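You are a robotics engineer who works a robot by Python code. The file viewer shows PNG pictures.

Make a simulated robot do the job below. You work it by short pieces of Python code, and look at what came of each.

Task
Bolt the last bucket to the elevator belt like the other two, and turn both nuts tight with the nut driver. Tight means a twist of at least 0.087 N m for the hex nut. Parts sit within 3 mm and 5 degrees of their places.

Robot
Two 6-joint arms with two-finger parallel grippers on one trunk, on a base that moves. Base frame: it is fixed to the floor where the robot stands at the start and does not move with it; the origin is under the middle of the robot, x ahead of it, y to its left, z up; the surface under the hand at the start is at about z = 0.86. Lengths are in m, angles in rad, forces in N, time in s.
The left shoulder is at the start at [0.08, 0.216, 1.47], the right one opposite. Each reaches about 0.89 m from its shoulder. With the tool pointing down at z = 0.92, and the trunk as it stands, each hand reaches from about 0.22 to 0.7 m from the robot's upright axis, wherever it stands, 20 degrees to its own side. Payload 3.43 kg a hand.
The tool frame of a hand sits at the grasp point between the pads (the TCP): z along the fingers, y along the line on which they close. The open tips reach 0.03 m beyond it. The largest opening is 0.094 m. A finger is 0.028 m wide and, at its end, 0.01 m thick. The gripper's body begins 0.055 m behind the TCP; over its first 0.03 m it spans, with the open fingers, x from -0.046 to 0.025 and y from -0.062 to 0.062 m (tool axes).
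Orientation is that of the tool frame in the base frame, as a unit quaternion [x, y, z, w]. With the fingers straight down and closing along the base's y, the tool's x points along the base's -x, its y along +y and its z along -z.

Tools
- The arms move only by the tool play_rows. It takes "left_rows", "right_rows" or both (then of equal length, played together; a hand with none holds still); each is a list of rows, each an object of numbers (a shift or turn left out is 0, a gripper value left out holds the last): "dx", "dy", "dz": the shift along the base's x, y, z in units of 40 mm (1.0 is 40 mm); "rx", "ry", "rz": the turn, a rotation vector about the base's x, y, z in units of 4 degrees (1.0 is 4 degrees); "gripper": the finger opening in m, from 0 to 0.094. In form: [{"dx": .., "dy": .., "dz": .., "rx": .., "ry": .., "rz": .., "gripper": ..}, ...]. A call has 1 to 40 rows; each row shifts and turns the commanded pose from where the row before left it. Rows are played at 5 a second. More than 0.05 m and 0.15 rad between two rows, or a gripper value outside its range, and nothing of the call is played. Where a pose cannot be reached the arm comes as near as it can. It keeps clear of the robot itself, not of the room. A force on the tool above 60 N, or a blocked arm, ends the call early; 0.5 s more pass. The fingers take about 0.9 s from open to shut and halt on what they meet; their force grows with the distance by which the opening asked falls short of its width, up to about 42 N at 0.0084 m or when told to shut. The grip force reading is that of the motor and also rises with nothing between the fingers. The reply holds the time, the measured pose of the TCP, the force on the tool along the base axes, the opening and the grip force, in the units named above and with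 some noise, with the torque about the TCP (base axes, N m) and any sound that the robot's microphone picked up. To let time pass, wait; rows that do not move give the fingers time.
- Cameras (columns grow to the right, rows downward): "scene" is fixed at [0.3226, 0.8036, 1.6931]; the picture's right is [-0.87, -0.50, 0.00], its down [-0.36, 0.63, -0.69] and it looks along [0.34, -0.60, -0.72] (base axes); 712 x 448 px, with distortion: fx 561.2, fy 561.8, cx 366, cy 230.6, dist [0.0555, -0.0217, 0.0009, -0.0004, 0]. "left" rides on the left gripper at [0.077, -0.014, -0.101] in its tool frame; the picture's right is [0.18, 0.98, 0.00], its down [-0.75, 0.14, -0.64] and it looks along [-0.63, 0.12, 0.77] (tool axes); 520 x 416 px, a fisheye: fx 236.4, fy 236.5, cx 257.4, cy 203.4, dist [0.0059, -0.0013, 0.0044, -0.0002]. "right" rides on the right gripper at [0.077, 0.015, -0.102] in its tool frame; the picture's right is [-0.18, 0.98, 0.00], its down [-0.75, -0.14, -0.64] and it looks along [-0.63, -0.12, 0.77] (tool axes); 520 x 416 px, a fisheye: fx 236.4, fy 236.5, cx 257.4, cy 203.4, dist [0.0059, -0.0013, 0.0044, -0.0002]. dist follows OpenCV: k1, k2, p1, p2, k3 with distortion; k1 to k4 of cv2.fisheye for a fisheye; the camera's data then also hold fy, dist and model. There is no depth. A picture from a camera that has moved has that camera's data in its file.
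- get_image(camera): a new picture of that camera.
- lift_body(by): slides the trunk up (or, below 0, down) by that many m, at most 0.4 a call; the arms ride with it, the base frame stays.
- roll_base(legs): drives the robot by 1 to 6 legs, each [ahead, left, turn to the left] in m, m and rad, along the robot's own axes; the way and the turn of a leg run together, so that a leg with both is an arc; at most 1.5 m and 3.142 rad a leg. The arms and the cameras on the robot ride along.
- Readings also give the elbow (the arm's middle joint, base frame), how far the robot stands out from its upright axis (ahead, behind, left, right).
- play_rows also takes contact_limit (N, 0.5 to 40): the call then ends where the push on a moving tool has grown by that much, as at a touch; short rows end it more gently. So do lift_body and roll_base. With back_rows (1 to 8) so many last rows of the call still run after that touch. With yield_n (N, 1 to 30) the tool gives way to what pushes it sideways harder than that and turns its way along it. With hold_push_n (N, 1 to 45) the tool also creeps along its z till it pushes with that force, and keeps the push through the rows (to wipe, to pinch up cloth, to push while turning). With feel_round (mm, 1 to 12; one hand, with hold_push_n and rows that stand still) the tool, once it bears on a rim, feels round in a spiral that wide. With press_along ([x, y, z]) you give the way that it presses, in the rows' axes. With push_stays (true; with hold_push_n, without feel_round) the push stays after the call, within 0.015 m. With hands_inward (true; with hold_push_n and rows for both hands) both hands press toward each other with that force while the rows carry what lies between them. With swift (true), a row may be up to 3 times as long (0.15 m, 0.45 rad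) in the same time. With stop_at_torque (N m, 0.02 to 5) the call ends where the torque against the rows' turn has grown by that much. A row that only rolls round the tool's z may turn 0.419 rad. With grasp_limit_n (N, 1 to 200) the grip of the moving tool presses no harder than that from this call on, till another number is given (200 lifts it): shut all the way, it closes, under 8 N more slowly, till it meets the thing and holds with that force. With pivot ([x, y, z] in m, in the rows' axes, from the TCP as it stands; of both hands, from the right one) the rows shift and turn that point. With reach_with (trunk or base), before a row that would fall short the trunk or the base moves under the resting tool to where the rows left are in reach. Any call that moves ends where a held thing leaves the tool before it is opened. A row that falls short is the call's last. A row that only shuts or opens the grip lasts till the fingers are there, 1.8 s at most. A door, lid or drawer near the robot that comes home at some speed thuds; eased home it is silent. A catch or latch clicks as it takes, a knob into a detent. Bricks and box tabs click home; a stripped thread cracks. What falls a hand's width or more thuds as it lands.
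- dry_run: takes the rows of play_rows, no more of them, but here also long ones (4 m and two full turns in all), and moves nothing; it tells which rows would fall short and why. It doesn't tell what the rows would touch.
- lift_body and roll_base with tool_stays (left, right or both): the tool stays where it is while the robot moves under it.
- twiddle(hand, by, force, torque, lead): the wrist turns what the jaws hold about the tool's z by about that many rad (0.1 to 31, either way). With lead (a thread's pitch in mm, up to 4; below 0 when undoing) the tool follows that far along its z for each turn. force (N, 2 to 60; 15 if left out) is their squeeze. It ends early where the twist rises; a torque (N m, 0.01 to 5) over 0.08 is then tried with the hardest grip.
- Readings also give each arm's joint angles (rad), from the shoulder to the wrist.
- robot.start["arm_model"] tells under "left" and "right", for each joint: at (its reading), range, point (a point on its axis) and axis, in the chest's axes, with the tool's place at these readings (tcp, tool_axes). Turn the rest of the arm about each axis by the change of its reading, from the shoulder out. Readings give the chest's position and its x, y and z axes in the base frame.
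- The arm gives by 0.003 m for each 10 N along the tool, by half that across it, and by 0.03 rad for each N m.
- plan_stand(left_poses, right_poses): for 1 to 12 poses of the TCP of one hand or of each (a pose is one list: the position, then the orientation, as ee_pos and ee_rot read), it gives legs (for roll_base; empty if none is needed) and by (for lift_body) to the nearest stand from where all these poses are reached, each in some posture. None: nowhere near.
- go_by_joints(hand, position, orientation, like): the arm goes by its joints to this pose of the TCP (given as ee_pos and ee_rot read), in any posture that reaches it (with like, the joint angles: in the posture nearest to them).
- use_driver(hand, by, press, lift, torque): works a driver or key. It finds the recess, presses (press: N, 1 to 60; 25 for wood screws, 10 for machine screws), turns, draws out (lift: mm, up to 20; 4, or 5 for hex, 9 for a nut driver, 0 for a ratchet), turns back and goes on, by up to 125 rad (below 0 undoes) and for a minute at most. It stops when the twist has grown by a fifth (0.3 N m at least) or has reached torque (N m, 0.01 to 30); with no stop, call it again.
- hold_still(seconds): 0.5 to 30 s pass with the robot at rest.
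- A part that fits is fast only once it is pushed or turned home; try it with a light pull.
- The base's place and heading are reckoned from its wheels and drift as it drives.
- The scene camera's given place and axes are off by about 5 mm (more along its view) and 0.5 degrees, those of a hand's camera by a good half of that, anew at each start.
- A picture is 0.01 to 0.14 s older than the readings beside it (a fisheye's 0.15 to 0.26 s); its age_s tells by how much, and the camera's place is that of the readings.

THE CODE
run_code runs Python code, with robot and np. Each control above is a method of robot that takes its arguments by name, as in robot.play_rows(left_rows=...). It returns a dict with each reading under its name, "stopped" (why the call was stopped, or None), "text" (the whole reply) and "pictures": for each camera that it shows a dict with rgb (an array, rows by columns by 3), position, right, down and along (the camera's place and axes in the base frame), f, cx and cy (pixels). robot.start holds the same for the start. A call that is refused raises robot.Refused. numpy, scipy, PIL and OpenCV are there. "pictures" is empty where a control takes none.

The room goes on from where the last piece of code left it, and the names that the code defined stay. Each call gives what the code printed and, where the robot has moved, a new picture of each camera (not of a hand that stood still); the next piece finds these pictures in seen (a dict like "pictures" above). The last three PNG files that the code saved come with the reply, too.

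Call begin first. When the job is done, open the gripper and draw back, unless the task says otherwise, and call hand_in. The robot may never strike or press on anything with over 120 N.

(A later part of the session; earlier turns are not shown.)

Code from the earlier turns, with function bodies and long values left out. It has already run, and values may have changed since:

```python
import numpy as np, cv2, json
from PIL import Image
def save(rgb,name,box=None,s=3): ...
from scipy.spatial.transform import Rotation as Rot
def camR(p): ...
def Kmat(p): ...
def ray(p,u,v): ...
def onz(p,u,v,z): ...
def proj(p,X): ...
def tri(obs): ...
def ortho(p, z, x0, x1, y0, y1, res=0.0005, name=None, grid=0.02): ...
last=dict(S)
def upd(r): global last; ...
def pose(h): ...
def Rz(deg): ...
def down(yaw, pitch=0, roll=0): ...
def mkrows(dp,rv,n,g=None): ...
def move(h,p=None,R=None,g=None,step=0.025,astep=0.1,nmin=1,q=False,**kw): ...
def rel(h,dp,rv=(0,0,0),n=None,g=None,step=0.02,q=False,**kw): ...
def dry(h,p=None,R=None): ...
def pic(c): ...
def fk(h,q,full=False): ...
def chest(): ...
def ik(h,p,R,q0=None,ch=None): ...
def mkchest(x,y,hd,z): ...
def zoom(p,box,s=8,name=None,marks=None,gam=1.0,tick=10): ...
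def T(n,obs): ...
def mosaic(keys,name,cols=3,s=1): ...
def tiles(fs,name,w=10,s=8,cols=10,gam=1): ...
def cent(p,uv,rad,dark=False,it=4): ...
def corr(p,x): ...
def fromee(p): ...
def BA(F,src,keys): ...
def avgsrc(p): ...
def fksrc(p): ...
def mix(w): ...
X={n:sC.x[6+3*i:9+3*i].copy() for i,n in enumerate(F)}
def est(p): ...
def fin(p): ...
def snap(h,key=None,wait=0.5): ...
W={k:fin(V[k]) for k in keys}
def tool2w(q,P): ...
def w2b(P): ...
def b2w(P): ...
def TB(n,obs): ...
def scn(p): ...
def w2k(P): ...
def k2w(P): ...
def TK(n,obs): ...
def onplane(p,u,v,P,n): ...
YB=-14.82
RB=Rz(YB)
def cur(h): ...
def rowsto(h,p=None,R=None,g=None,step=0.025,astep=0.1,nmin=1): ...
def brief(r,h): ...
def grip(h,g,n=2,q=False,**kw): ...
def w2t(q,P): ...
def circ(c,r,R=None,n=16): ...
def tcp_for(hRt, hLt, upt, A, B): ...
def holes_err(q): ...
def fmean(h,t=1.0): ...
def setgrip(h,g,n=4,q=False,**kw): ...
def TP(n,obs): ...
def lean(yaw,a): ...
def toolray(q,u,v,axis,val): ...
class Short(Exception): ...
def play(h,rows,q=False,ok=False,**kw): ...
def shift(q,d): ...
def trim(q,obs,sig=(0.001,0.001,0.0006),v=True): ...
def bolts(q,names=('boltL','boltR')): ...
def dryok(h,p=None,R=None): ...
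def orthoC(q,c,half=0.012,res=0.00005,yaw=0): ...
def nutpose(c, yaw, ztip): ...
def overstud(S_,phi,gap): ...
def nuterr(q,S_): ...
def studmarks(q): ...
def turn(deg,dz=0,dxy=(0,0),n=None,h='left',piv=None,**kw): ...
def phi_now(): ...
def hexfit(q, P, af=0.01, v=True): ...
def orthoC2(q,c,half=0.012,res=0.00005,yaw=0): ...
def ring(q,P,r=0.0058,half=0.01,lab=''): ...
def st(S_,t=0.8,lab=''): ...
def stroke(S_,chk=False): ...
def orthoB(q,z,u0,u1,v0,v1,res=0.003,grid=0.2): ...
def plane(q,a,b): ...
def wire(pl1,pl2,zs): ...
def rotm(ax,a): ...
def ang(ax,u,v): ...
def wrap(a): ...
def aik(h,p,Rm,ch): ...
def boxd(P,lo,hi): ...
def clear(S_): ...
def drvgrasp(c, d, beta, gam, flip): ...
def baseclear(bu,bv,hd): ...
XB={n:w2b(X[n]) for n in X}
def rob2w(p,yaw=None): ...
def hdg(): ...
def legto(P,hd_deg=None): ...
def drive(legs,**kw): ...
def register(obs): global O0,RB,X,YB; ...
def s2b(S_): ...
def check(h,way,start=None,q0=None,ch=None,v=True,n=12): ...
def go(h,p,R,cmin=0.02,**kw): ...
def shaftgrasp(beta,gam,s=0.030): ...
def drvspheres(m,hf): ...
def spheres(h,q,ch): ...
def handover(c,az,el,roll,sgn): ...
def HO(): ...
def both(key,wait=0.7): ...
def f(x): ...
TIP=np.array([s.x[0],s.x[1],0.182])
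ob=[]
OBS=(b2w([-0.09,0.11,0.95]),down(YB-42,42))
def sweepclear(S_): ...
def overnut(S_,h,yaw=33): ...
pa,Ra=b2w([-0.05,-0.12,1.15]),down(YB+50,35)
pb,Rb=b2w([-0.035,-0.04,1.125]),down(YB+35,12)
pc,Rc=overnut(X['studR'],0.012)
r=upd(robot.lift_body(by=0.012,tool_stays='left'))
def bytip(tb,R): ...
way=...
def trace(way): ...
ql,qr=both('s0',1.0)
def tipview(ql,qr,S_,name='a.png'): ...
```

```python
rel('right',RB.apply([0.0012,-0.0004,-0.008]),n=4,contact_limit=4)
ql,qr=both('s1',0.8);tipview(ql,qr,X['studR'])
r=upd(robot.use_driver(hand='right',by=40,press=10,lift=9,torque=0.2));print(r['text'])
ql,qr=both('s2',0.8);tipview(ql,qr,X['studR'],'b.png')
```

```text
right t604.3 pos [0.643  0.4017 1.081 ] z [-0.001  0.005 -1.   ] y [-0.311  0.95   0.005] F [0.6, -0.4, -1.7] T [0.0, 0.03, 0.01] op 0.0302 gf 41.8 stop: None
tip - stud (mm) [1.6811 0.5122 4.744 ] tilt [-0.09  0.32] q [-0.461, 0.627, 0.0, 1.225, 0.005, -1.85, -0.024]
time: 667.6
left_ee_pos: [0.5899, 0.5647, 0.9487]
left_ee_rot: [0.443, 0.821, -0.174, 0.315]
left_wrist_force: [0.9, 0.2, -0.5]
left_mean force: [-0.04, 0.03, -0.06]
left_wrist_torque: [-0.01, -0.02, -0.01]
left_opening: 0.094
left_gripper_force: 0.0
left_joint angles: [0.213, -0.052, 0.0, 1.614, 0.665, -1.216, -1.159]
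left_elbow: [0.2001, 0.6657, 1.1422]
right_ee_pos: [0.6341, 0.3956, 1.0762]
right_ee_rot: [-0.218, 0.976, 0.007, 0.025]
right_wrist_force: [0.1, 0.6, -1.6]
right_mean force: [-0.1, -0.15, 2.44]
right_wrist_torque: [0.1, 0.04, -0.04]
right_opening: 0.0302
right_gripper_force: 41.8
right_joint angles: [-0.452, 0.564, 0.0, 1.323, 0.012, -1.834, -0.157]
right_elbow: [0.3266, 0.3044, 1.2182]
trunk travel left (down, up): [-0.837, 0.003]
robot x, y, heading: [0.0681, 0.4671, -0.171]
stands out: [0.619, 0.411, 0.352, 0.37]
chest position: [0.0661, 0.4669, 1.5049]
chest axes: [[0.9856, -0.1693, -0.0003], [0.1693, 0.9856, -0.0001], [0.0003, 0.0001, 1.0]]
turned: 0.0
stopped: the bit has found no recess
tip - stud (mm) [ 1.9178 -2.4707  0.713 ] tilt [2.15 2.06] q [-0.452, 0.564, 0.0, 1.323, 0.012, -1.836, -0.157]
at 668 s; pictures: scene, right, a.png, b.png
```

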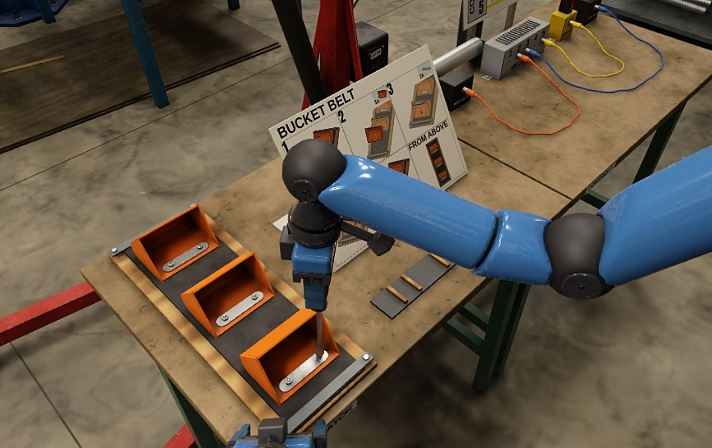

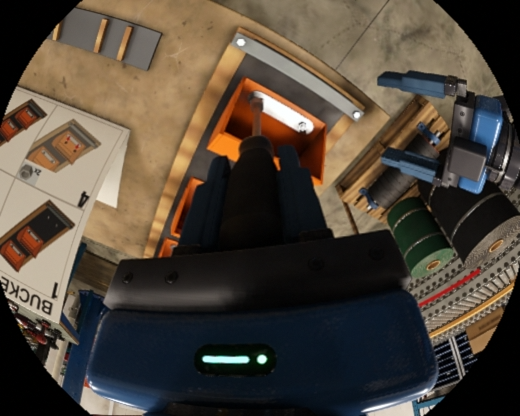

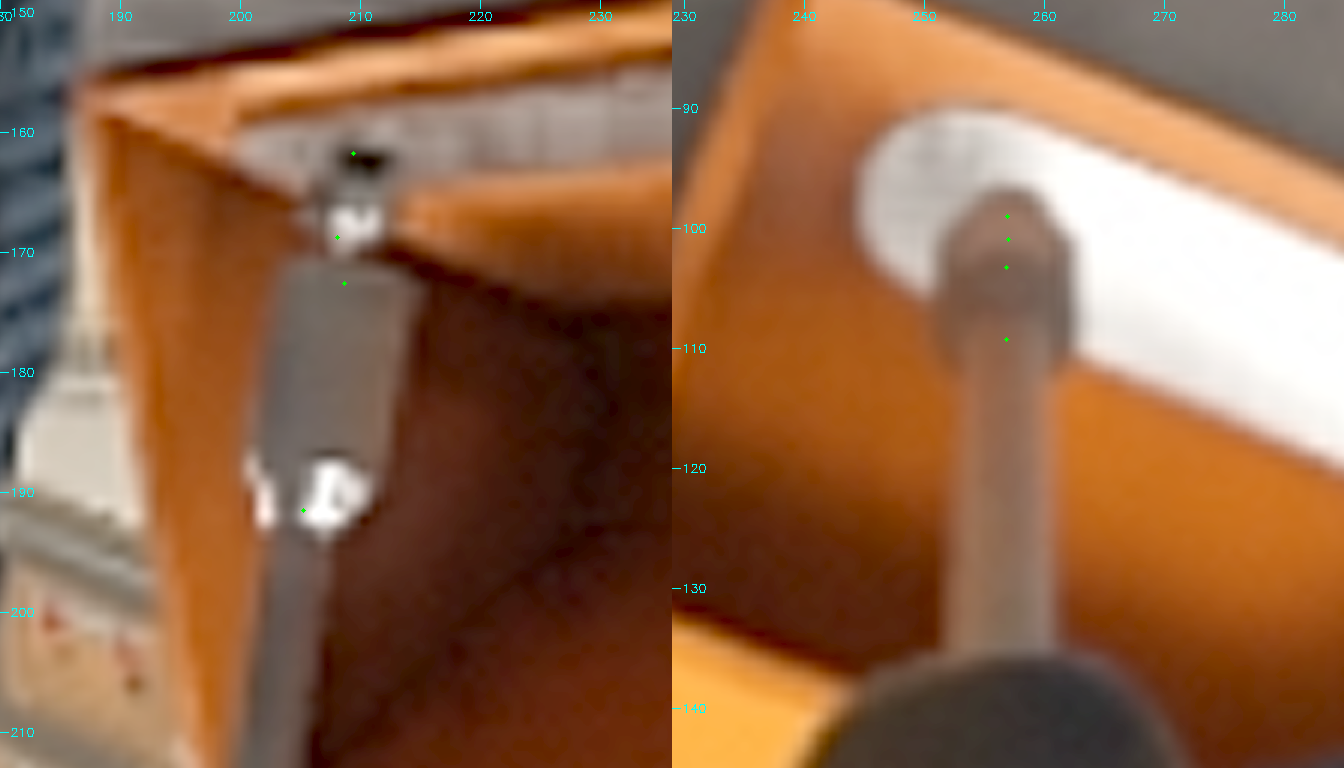

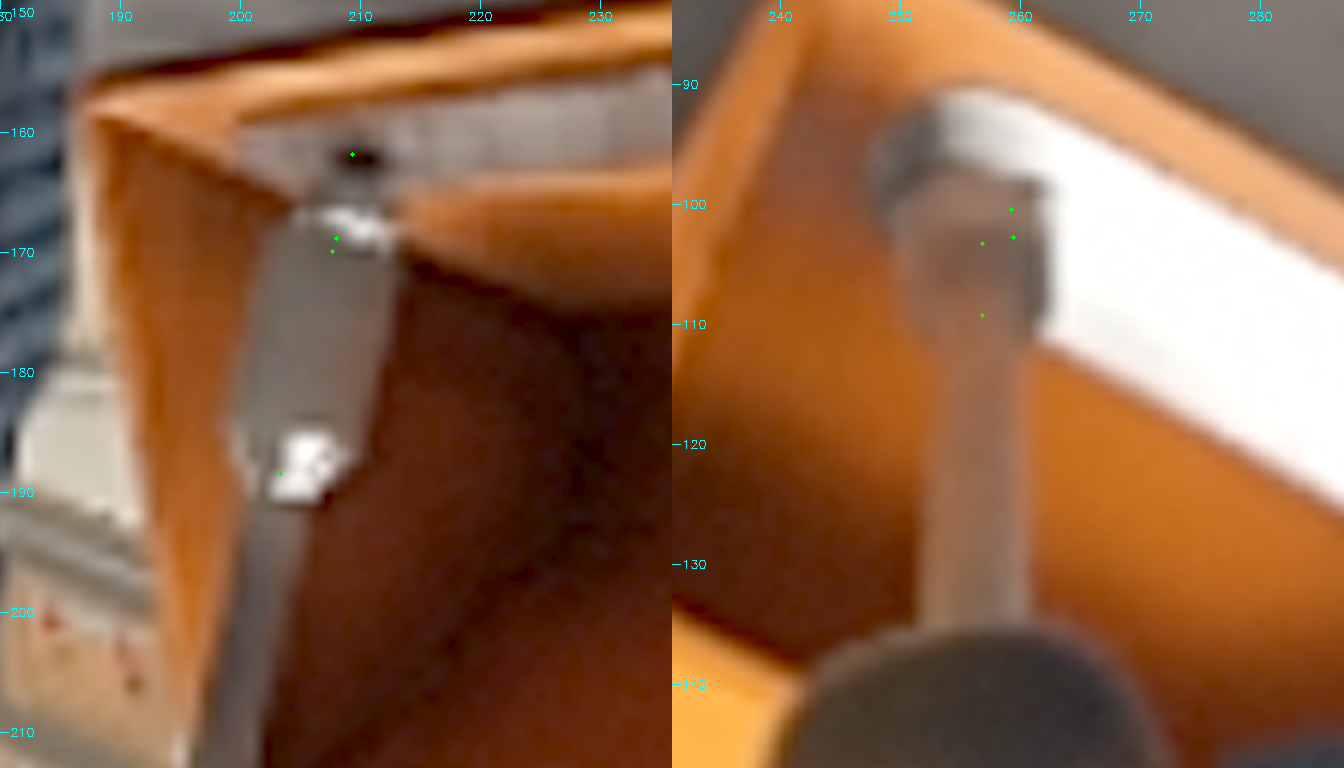

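```python
rel('right',[0,0,0.008],n=3)
go('right',*way[2],cmin=-1,step=0.008,astep=0.04)
go('right',*way[1],cmin=-1,step=0.012,astep=0.05)
go('right',*bytip([-0.05,-0.17,1.03],down(YB+55,45)))
go('left',b2w([-0.06,0.03,0.99]),down(YB-10,25))
go('left',b2w([-0.015,-0.0,1.0]),down(YB,12))
snap('left','t0',1.0)
go('left',b2w([-0.012,0.0,0.945]),down(YB,22),cmin=0.005,step=0.012,contact_limit=5)
snap('left','t1',1.0)
ims=[orthoC(W[k],X[n]-[0,0,0.0013],0.01,yaw=YB) for k in ['t0','t1'] for n in ['studL','studR']]
def facez(ql,qr,z=0.182,half=0.01,res=0.00005):
    n=int(2*half/res);a=(half-np.arange(n)*res);Yy,Xx=np.meshgrid(a,a)
    P=tool2w(qr,np.stack([Xx.ravel(),Yy.ravel(),np.full(Xx.size,z)],1));uv=proj(ql,P).astype(np.float32)
    im=np.ascontiguousarray(cv2.remap(ql['rgb'],uv[:,0].reshape(n,n),uv[:,1].reshape(n,n),cv2.INTER_CUBIC));cv2.drawMarker(im,(n//2,n//2),(0,255,0),cv2.MARKER_CROSS,10,1);return im
mosaic(ims,'a.png',2)
mosaic([facez(W[a],W[b]) for a,b in [('o3l','o3'),('p0l','p0r'),('p1l','p1r'),('p2l','p2r')]],'b.png',2)
```

```text
right t669.3 pos [0.6354 0.3966 1.0852] z [ 0.045  0.024 -0.999] y [-0.428  0.904  0.002] F [0.5, 0.4, -0.6] T [-0.02, -0.01, 0.06] op 0.0302 gf 42.1 stop: None
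  margin 0.07 jump 0.03 clear board/buckets/bench [ 0.198 -0.009  0.045] q [-0.49  0.44  0.    1.64  0.   -1.94 -0.  ]
right t671.2 pos [0.5914 0.3977 1.1115] z [ 0.135  0.049 -0.99 ] y [-0.311  0.95   0.005] F [-1.0, 0.4, -0.6] T [0.0, -0.03, -0.03] op 0.0302 gf 42.1 stop: None
  margin 0.07 jump 0.05 clear board/buckets/bench [ 0.224 -0.001  0.074] q [-0.48  0.16  0.    2.12  0.05 -1.91 -0.11]
right t673.0 pos [0.521  0.3827 1.1436] z [ 0.336  0.154 -0.929] y [-0.42   0.908 -0.002] F [-0.5, 0.1, -0.7] T [0.01, 0.07, 0.03] op 0.0302 gf 42.3 stop: None
  margin 0.12 jump 0.08 clear board/buckets/bench [0.233 0.034 0.117] q [ 0.34 -0.1   0.    2.32  0.75 -1.8  -0.87]
right t675.1 pos [0.4587 0.2006 1.1603] z [ 0.543  0.456 -0.705] y [-0.648  0.762 -0.006] F [0.3, -0.2, -2.0] T [0.0, 0.08, 0.0] op 0.0302 gf 41.4 stop: None
  margin 0.66 jump 0.10 clear board/buckets/bench [0.31  0.075 0.122] q [-0.25  0.04  0.    1.74  0.01 -1.35 -0.01]
left t677.0 pos [0.5986 0.4771 0.9908] z [ 0.382 -0.176 -0.907] y [ 0.418  0.909 -0.   ] F [0.1, 0.6, 0.4] T [0.02, -0.01, -0.04] op 0.094 gf 0.1 stop: None
  margin 0.44 jump 0.03 clear board/buckets/bench [0.247 0.074 0.171] q [-0.31  0.31  0.    1.47 -0.05 -1.57  0.22]
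left t678.1 pos [0.6346 0.4388 1.0003] z [ 0.204 -0.053 -0.978] y [0.259 0.966 0.001] F [0.6, -0.1, 0.8] T [0.0, 0.0, 0.0] op 0.094 gf 0.0 stop: None
  margin 0.46 jump 0.03 clear board/buckets/bench [0.231 0.02  0.125] q [-0.33  0.22  0.    1.39 -0.09 -1.24  0.26]
left t681.6 pos [0.6366 0.4367 0.9448] z [ 0.358 -0.096 -0.929] y [ 0.252  0.968 -0.003] F [-0.5, -1.5, 0.0] T [-0.02, 0.0, 0.01] op 0.094 gf 0.0 stop: None
at 683 s; pictures: scene, right, left, a.png, b.png
```

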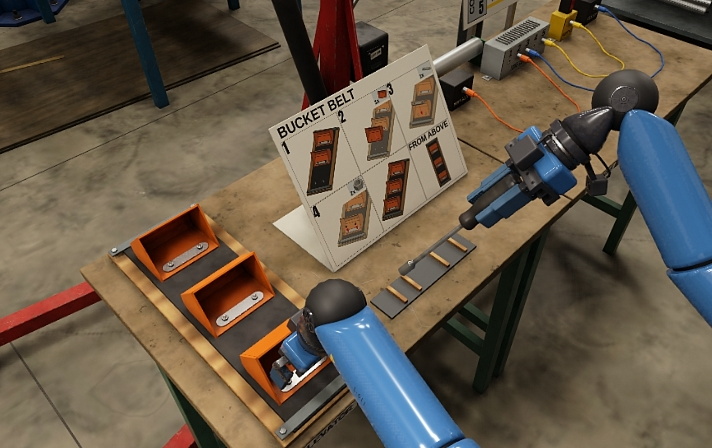

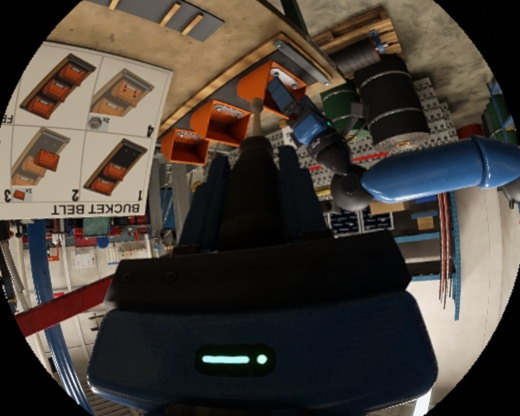

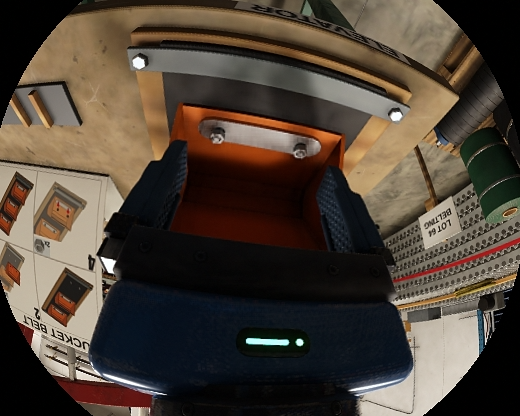

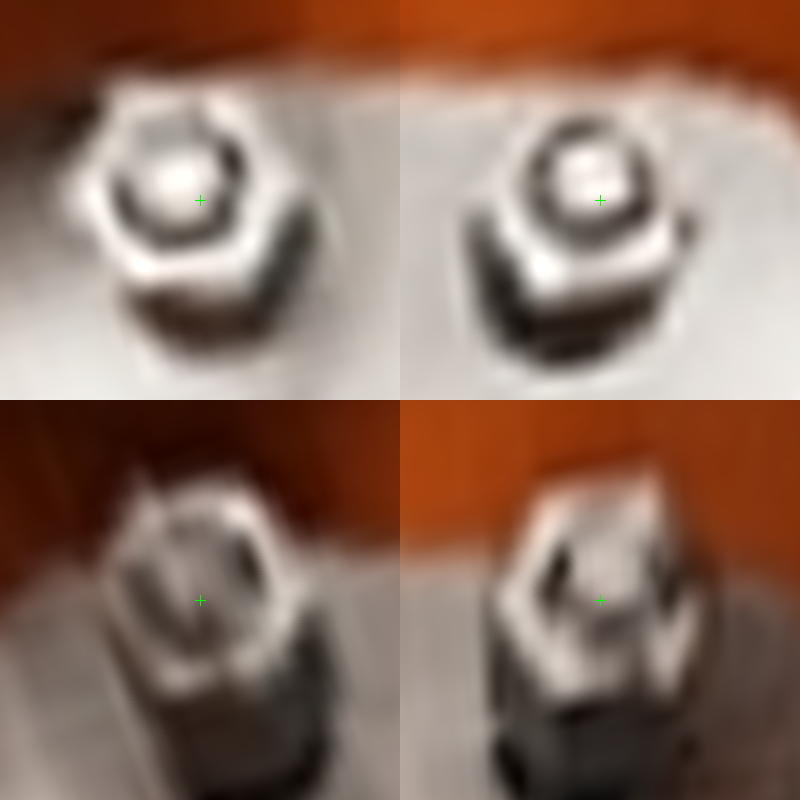

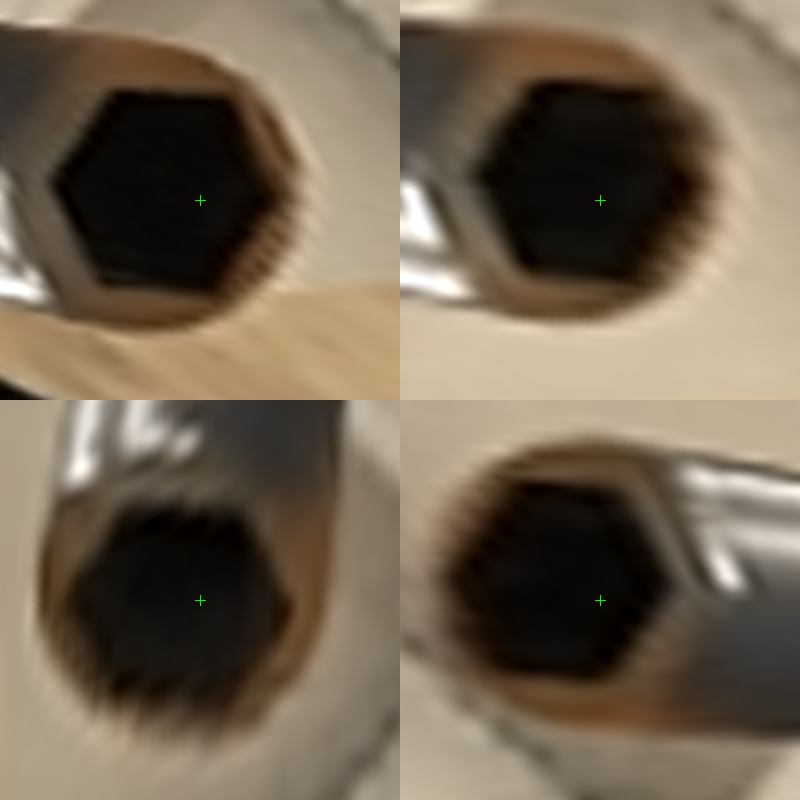

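```python
q=snap('left','t2',0.5)
print([k for k in W.keys()][-30:])
ims=[]
for k in ['t0','t1','t2']:
    ims.append(np.hstack([ring(W[k],X['studL']-[0,0,0.0013],lab=k+'L'),ring(W[k],X['studR']-[0,0,0.0013],lab=k+'R')]))
Image.fromarray(np.vstack(ims)).save('a.png')
Image.fromarray(q['rgb']).resize((1040,832),Image.BICUBIC).save('b.png')
print(w2b(q['position']))
```

```text
['n6', 'n7', 'n8', 'o0', 'o0l', 'o1', 'o2', 'o2l', 'o3', 'o3l', 'p0l', 'p0r', 'p1l', 'p1r', 'p2l', 'p2r', 'p3l', 'p3r', 'q0', 'q1', 'q2', 's0l', 's0r', 's1l', 's1r', 's2l', 's2r', 't0', 't1', 't2']
[-0.1291 -0.017   1.0129]
at 683 s; pictures: scene, a.png, b.png
```

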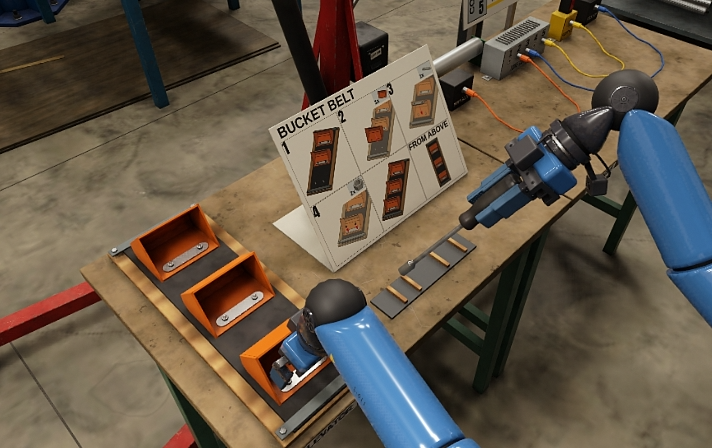

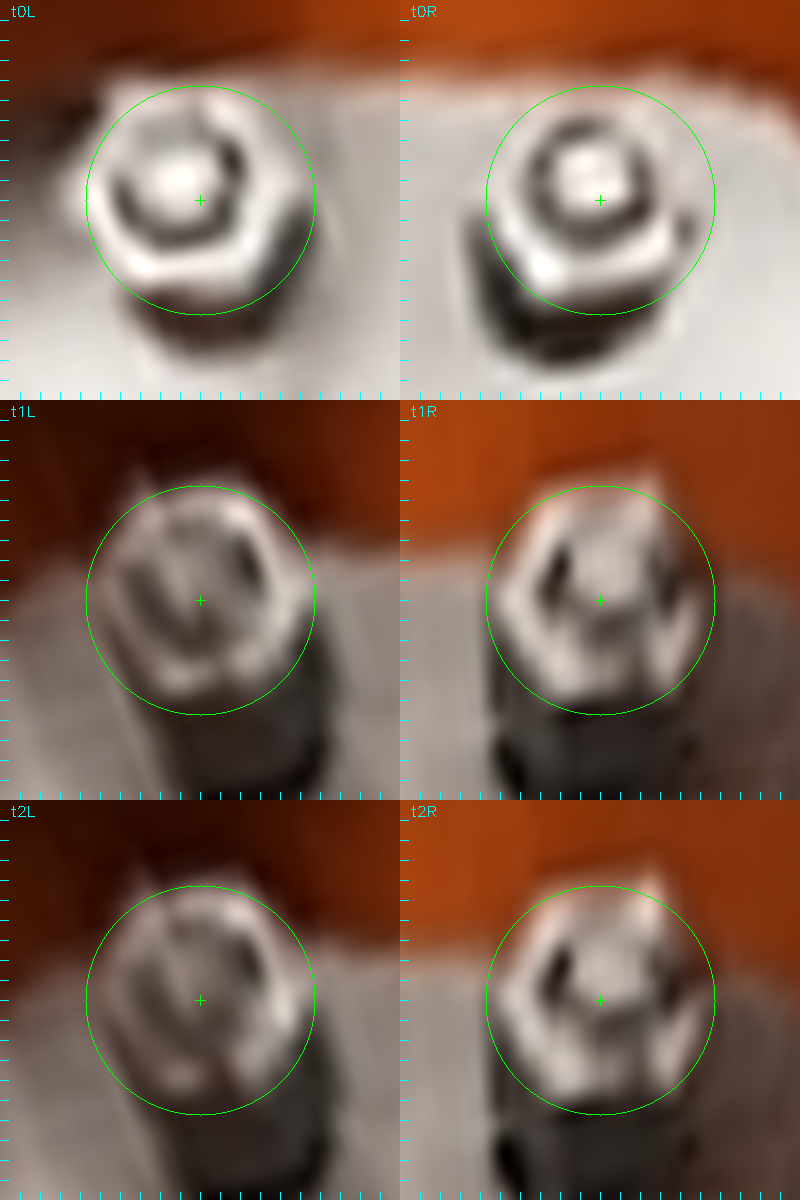

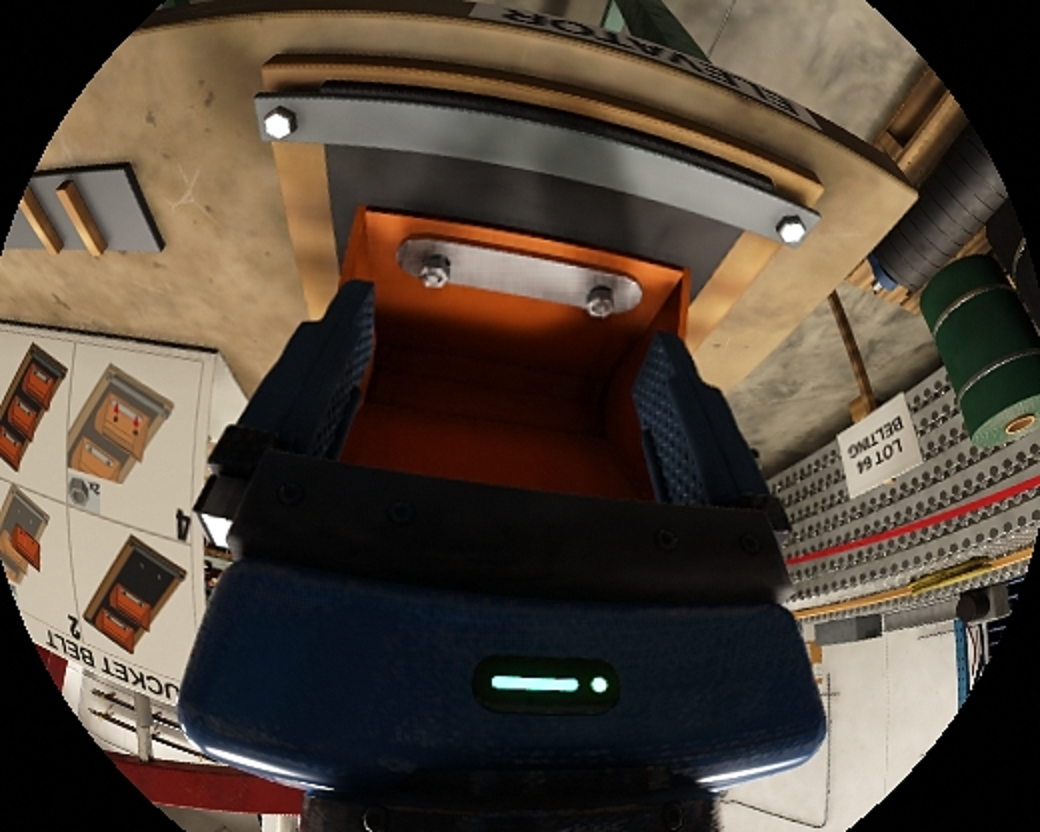

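```python
move('left',b2w([-0.06,0.03,0.99]),down(YB-10,25),step=0.015,q=True)
go('left',*OBS,q=True)
go('right',*way[0],q=True)
go('right',*way[1],q=True)
go('right',*way[2],cmin=-1,step=0.012,q=True)
go('right',*overnut(X['studR'],0.014),cmin=-1,step=0.008)
ql,qr=both('u0')
tipview(ql,qr,X['studR'])
```

```text
margin 0.70 jump 0.10 clear board/buckets/bench [0.318 0.075 0.12 ] q [ 0.21 -0.06  0.    1.62  0.66 -1.22 -1.16]
  margin 0.20 jump 0.04 clear board/buckets/bench [0.239 0.072 0.167] q [-0.15 -0.13  0.    2.35  0.49 -1.58 -0.56]
  margin 0.10 jump 0.05 clear board/buckets/bench [0.26  0.035 0.114] q [-0.48  0.16  0.    2.13  0.05 -1.91 -0.11]
  margin 0.07 jump 0.05 clear board/buckets/bench [ 0.222 -0.005  0.069] q [-0.49  0.43  0.    1.64 -0.   -1.94  0.  ]
  margin 0.07 jump 0.04 clear board/buckets/bench [ 0.2   -0.009  0.047] q [-0.47  0.63  0.    1.25 -0.   -1.88 -0.02]
right t693.8 pos [0.6429 0.4042 1.0894] z [-0.    -0.002 -1.   ] y [-0.309  0.951 -0.002] F [-0.5, -0.2, 0.1] T [0.02, -0.02, -0.01] op 0.0302 gf 41.6 stop: None
tip - stud (mm) [ 0.4278  0.7582 12.7759] tilt [-0.04 -0.16] q [-0.468, 0.634, 0.0, 1.239, -0.002, -1.876, -0.017]
at 695 s; pictures: scene, right, left, a.png
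```

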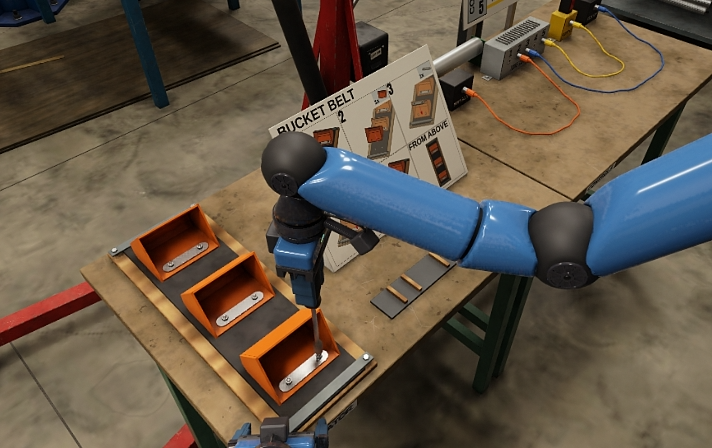

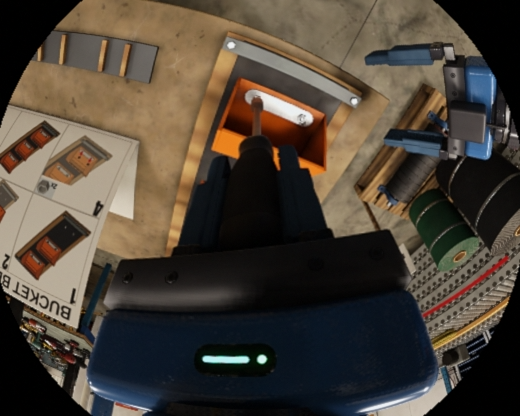

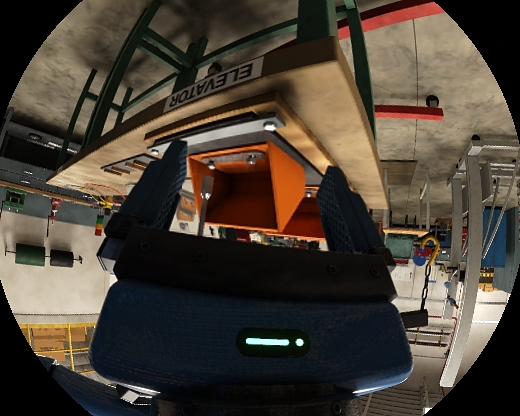

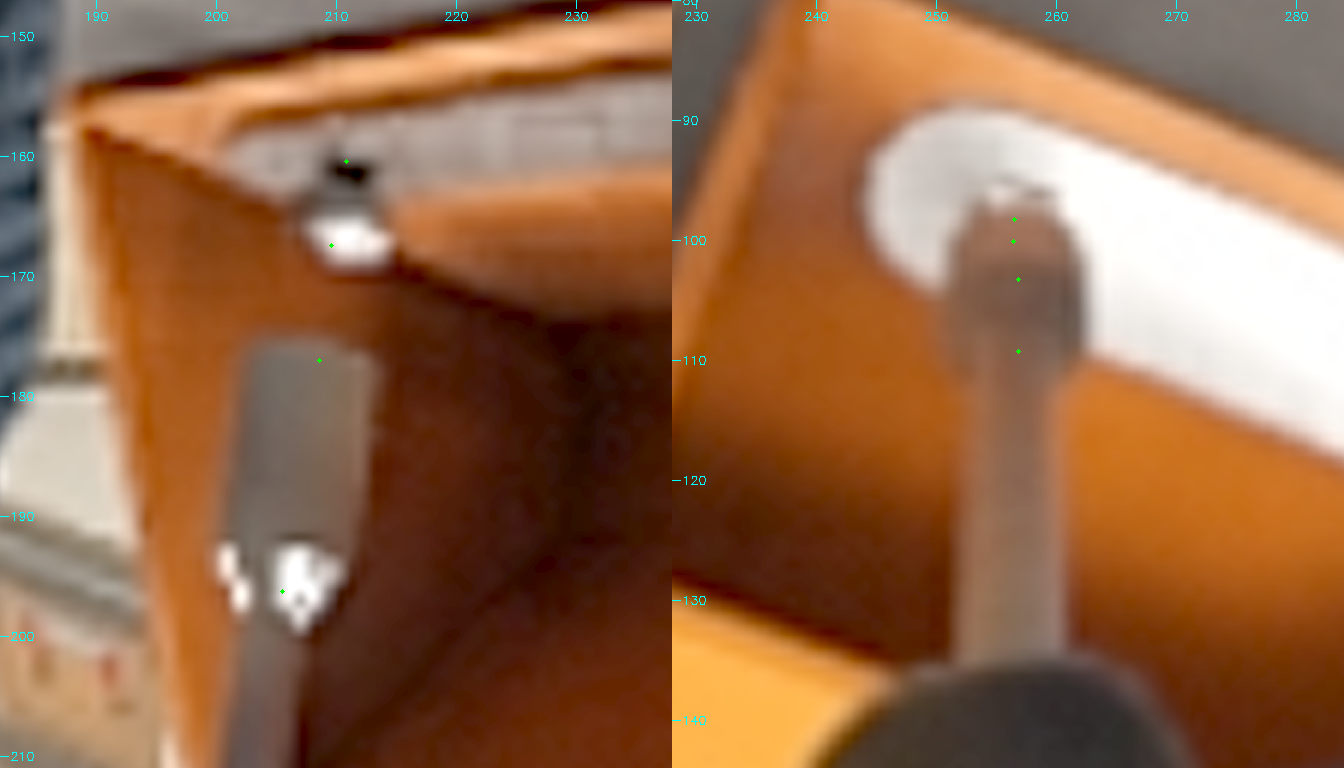

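```python
NR=X['studR']+RB.apply([0.0019,0.0022,0])
move('right',*overnut(NR,0.012,yaw=2.5),step=0.008,astep=0.08)
def obspose(tb,az,el,dist,yaw,pitch):
    cam=np.array(tb)+dist*np.array([-np.cos(np.radians(el))*np.cos(np.radians(az)),np.cos(np.radians(el))*np.sin(np.radians(az)),np.sin(np.radians(el))])
    R=down(YB+yaw,pitch);return b2w(cam)-R.apply([0.077,-0.014,-0.101]),R
tb=w2b(X['studR'])
for a in [(45,18,0.16,-72,60),(45,20,0.17,-65,55),(40,18,0.16,-70,62),(50,18,0.17,-75,60)]:
    p,R=obspose(tb,*a);print(a,w2b(p));check('left',[(p,R)])
    print('  shaft in tool',R.inv().apply(X['studR']+[0,0,0.08]-p),'lip',R.inv().apply(b2w([0.024,0.062,0.964])-p), 'nut',R.inv().apply(X['studR']-p))
```

```text
right t696.4 pos [0.6434 0.4041 1.0891] z [-0.     0.001 -1.   ] y [0.214 0.977 0.001] F [-0.9, -0.1, -0.8] T [0.01, 0.01, 0.01] op 0.0302 gf 41.9 stop: None
(45, 18, 0.16, -72, 60) [-0.0553 -0.0397  0.96  ]
  margin 0.74 jump 0.05 clear board/buckets/bench [0.275 0.01  0.058] q [-0.03  0.16  0.    1.24  1.07 -1.27 -1.6 ]
  shaft in tool [-0.0173  0.0551  0.0011] lip [ 0.0326  0.1069 -0.0646] nut [0.052  0.0551 0.0411]
(45, 20, 0.17, -65, 55) [-0.0466 -0.028   0.9576]
  margin 0.80 jump 0.04 clear board/buckets/bench [0.281 0.012 0.069] q [-0.04  0.13  0.    1.32  0.96 -1.19 -1.45]
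  shaft in tool [-0.027   0.0406  0.0094] lip [ 0.0244  0.102  -0.046 ] nut [0.0385 0.0406 0.0553]
(40, 18, 0.16, -70, 62) [-0.0605 -0.047   0.9644]
  margin 0.78 jump 0.04 clear board/buckets/bench [0.277 0.016 0.06 ] q [-0.04  0.12  0.    1.28  1.11 -1.23 -1.58]
  shaft in tool [-0.0118  0.0621  0.001 ] lip [ 0.0348  0.1167 -0.0648] nut [0.0588 0.0621 0.0386]
(50, 18, 0.17, -75, 60) [-0.0578 -0.0261  0.9631]
  margin 0.66 jump 0.05 clear board/buckets/bench [0.284 0.012 0.06 ] q [ 0.01  0.18  0.    1.22  1.07 -1.35 -1.64]
  shaft in tool [-0.0201  0.0543  0.0122] lip [ 0.0311  0.1018 -0.0558] nut [0.0492 0.0543 0.0522]
at 696 s; pictures: scene, right
```

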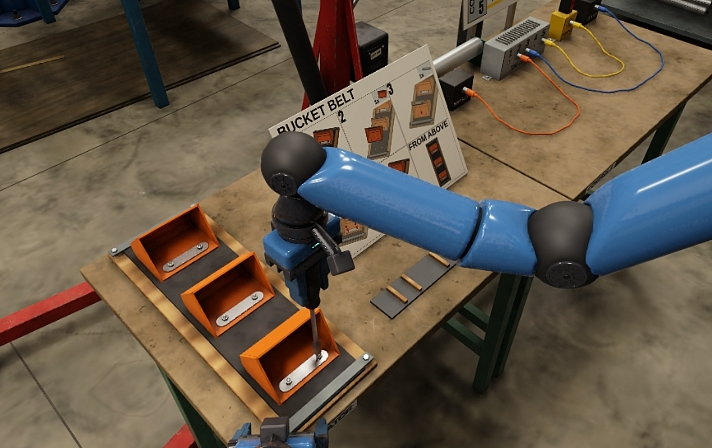

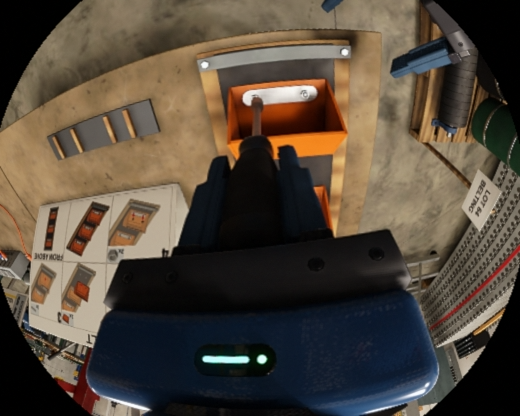

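```python
setgrip('left',0.004,5)
OBSR=obspose(tb,45,18,0.16,-72,60)
go('left',OBSR[0]+RB.apply([-0.035,0.07,0.005]),OBSR[1],cmin=0.0,step=0.015,q=True)
go('left',*OBSR,cmin=0.0,step=0.01,contact_limit=6)
move('right',*overnut(NR,0.005,yaw=2.5),step=0.004)
ql,qr=both('u1')
tipview(ql,qr,X['studR'])
```

```text
left t698.5 pos [0.5897 0.5626 0.9511] z [ 0.367 -0.563 -0.74 ] y [0.841 0.542 0.005] F [-0.07, 0.01, -0.06] T [-0.01, -0.02, 0.0] op 0.0042 gf 0.0 stop: None
  margin 0.56 jump 0.05 clear board/buckets/bench [0.348 0.045 0.076] q [ 0.17  0.09  0.    1.35  1.06 -1.45 -1.66]
  margin 0.57 jump 0.02 clear board/buckets/bench [0.275 0.01  0.058] q [-0.03  0.16  0.    1.25  1.07 -1.27 -1.59]
left t703.8 pos [0.5843 0.4088 0.961 ] z [ 0.052 -0.862 -0.504] y [0.998 0.058 0.003] F [-0.2, 0.4, 0.2] T [0.0, -0.03, -0.01] op 0.0042 gf 0.0 stop: None
right t704.7 pos [0.6438 0.4036 1.0811] z [-0.001 -0.    -1.   ] y [ 0.213  0.977 -0.   ] F [0.1, 0.3, -1.5] T [0.01, 0.01, -0.02] op 0.0302 gf 42.3 stop: None
tip - stud (mm) [1.2886 1.8124 5.378 ] tilt [-0.06  0.02] q [-0.466, 0.632, 0.0, 1.222, 0.0, -1.855, 0.511]
at 705 s; pictures: scene, right, left, a.png
```

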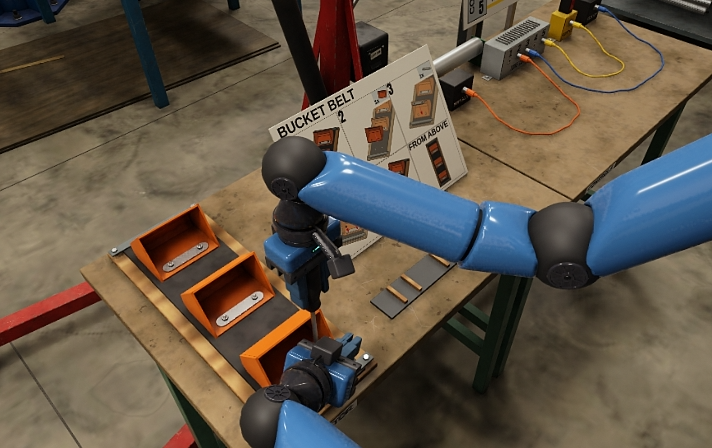

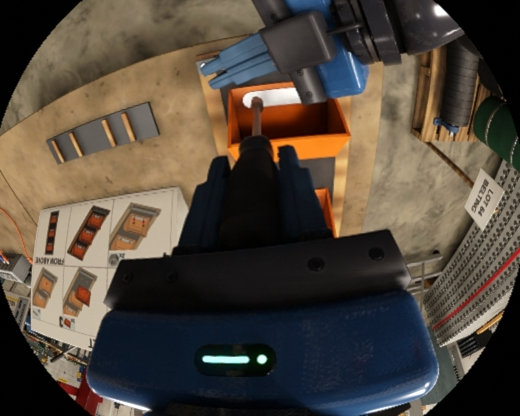

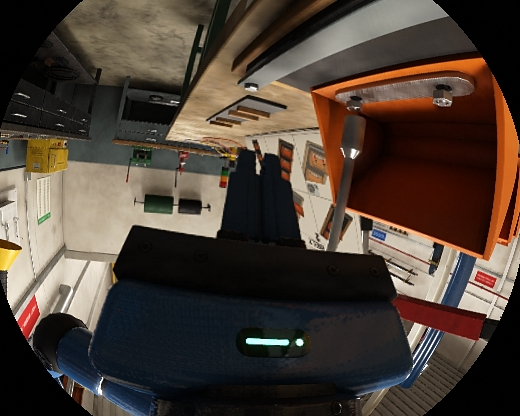

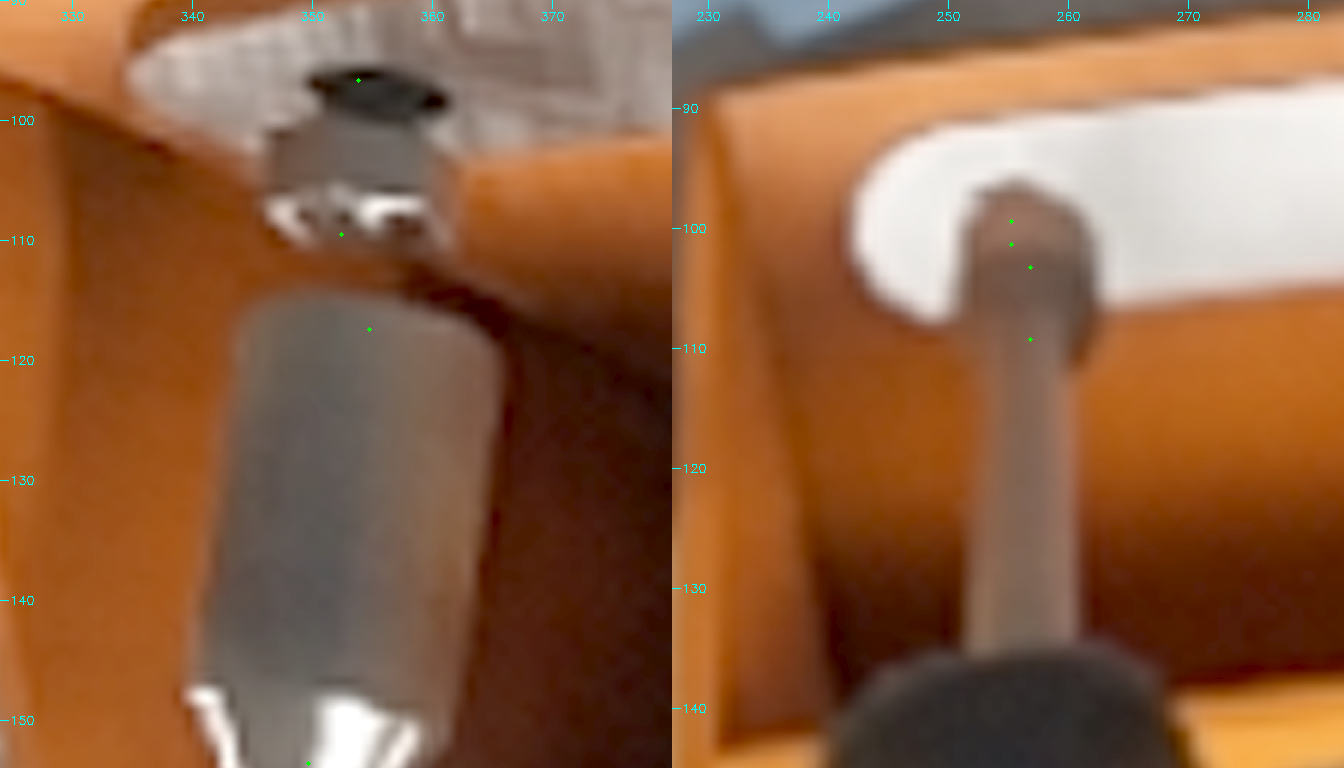

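```python
def side(q,S_,half=0.014,z0=-0.014,z1=0.026,res=0.00006,gam=0.7,lab=''):
    d=S_-q['position'];d[2]=0;d/=np.linalg.norm(d);r=np.cross(d,[0,0,1])
    a=np.arange(-half,half,res);z=np.arange(z1,z0,-res);A,Z=np.meshgrid(a,z)
    P=S_+A.ravel()[:,None]*r+Z.ravel()[:,None]*np.array([0,0,1.]);uv=proj(q,P).astype(np.float32)
    im=np.ascontiguousarray(cv2.remap(q['rgb'],uv[:,0].reshape(A.shape),uv[:,1].reshape(A.shape),cv2.INTER_CUBIC))
    im=(255*(im/255.)**gam).astype(np.uint8)
    for k in range(-int(half*1000),int(half*1000)+1):
        c=int(round((k/1000+half)/res));cv2.line(im,(c,0),(c,12 if k%5==0 else 5),(0,255,255),1);cv2.line(im,(c,im.shape[0]-(12 if k%5==0 else 5)),(c,im.shape[0]),(0,255,255),1)
    for k in range(int(z0*1000),int(z1*1000)+1):
        c=int(round((z1-k/1000)/res));cv2.line(im,(0,c),(12 if k%5==0 else 5,c),(0,255,255),1)
        if k%5==0: cv2.putText(im,str(k),(14,c+4),0,0.4,(0,255,255),1)
    c=int(half/res);im[::6,c]=(0,255,0)
    cv2.putText(im,lab,(50,30),0,0.5,(0,255,255),1)
    return im,RB.inv().apply(r)
im,r=side(ql,X['studR']);print(r)
im2,r2=side(qr,X['studR'],z0=-0.03,z1=0.01);print(r2)
Image.fromarray(np.hstack([im,im2])).save('a.png')
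```

```text
[-0.7106 -0.7036  0.    ]
[-0.1683 -0.9857  0.    ]
at 705 s; pictures: a.png
```

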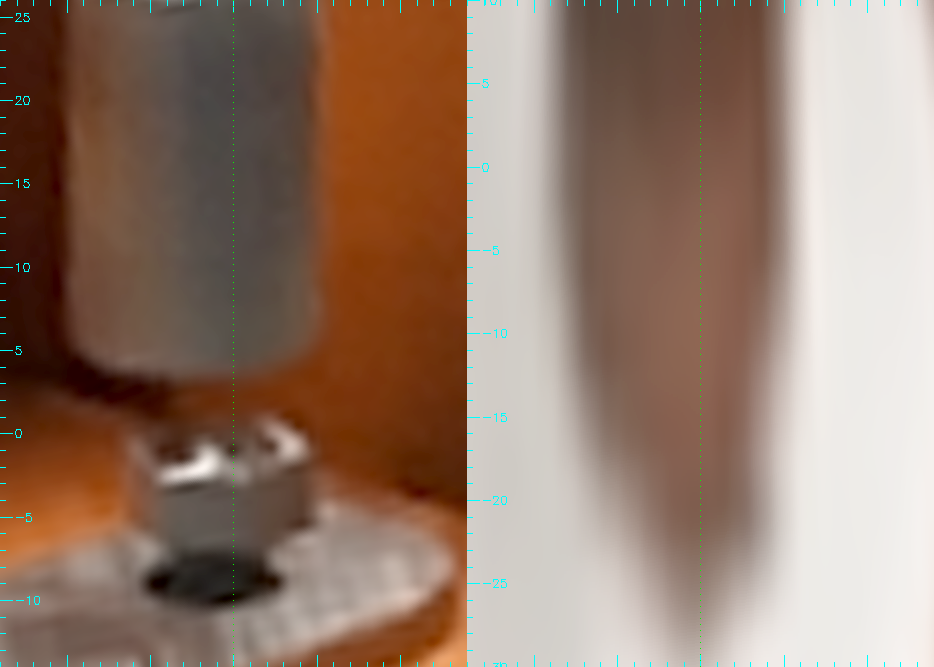

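```python
def rturn(deg,dz=0,duv=(0,0),n=None,**kw):
    d=RB.apply([duv[0],duv[1],0])
    return turn(deg,dz,d[:2],n or max(1,int(np.ceil(abs(deg)/7.5))),h='right',piv=TIP,**kw)
def st(S_):
    p_,R_=cur('right');tip=p_+R_.apply(TIP);y=RB.inv().apply(R_.apply([0,1,0]))
    return 'tip %s yaw %.1f tilt %s'%((RB.inv().apply(tip-S_)*1000).round(2),np.degrees(np.arctan2(-y[0],y[1])),np.degrees(RB.inv().apply(R_.apply([0,0,1]))[:2]).round(2))
def look(S_,key,name='a.png'):
    ql,qr=both(key);print(st(S_),'F',last.get('right_mean force'))
    im,r=side(ql,S_);c=proj(qr,S_).round();im2=zoom(qr,c[[0,1,0,1]]+[-16,-14,16,18],21,gam=0.8)[:im.shape[0]]
    Image.fromarray(np.hstack([im,im2])).save(name);return ql,qr
rturn(-4.5,-0.003,(-0.00115,-0.0011),n=2)
ql,qr=look(X['studR'],'u2')
```

```text
right t706.2 pos [0.6426 0.4033 1.0788] z [-0.001  0.    -1.   ] y [ 0.287  0.958 -0.   ] F [0.4, -0.4, -0.3] T [0.01, -0.03, -0.02] op 0.0302 gf 41.5 stop: None
tip [1.06 0.85 2.16] yaw -1.9 tilt [-0.08 -0.02] F [-0.12, -0.06, -1.54]
at 707 s; pictures: scene, right, a.png
```

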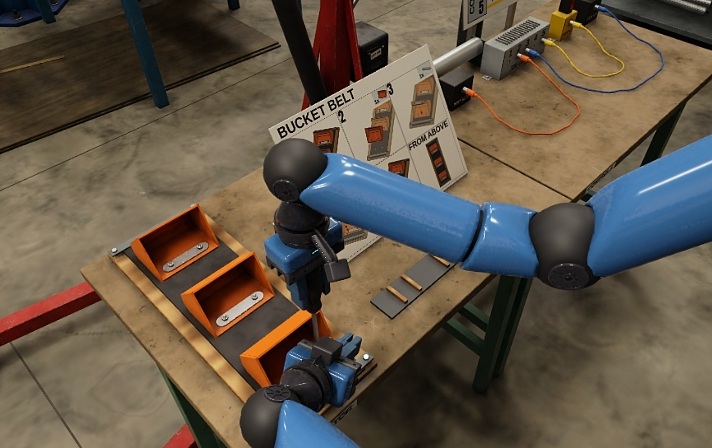

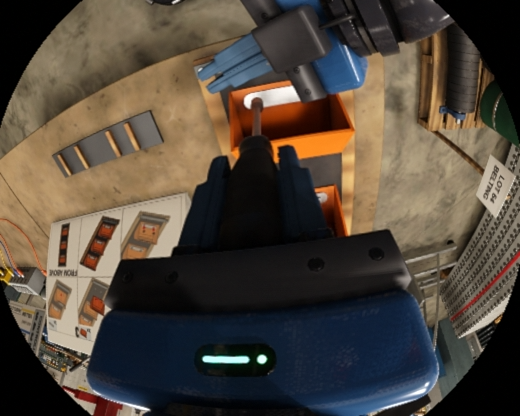

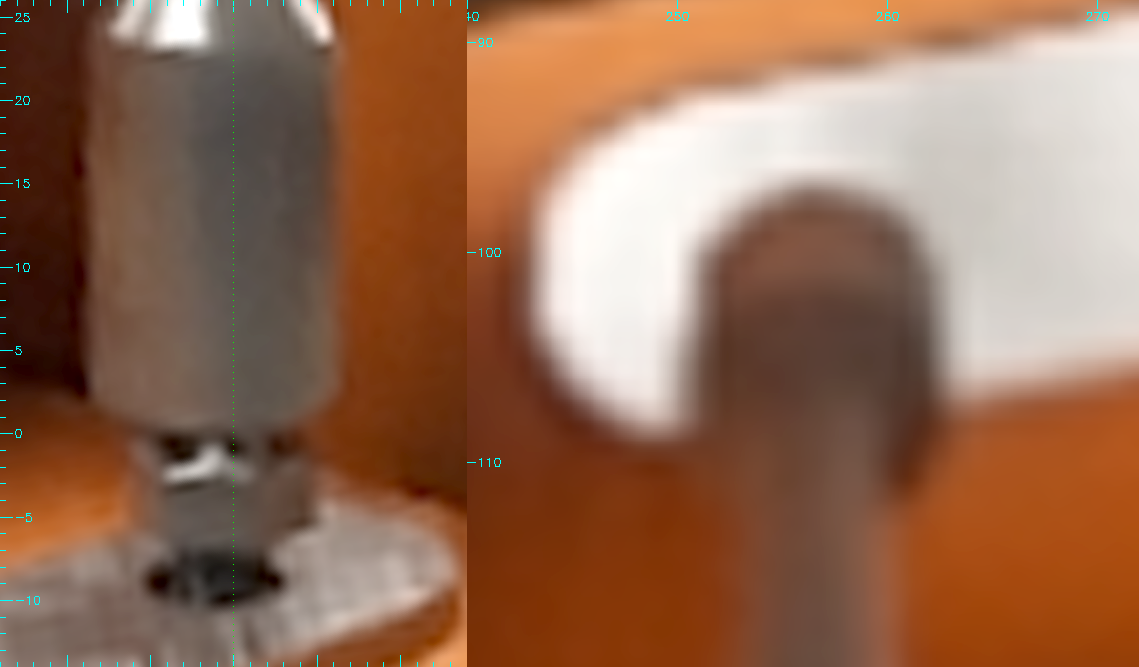

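```python
rel('right',RB.apply([-0.0005,-0.0004,-0.001]),n=1,q=True)
r=rel('right',[0,0,-0.006],n=12,contact_limit=2.5,ok=True)
ql,qr=look(X['studR'],'u3')
```

```text
right t709.3 pos [0.6423 0.4033 1.0753] z [-0.002 -0.    -1.   ] y [ 0.287  0.958 -0.   ] F [-0.3, -0.4, -1.6] T [-0.01, -0.02, 0.01] op 0.0302 gf 42.1 stop: stopped in row 8 (right hand): the force on the tool changed by as much as was asked; the commanded pose now lies on the row's line, as far along as the tool got
   >> stopped in row 8 (right hand): the force on the tool changed by as much as was asked; the commanded pose now lies on the row's line, as far along as the tool got
tip [ 0.5   1.51 -0.8 ] yaw -1.8 tilt [-0.08 -0.02] F [0.04, -0.29, -1.34]
at 710 s; pictures: scene, a.png
```

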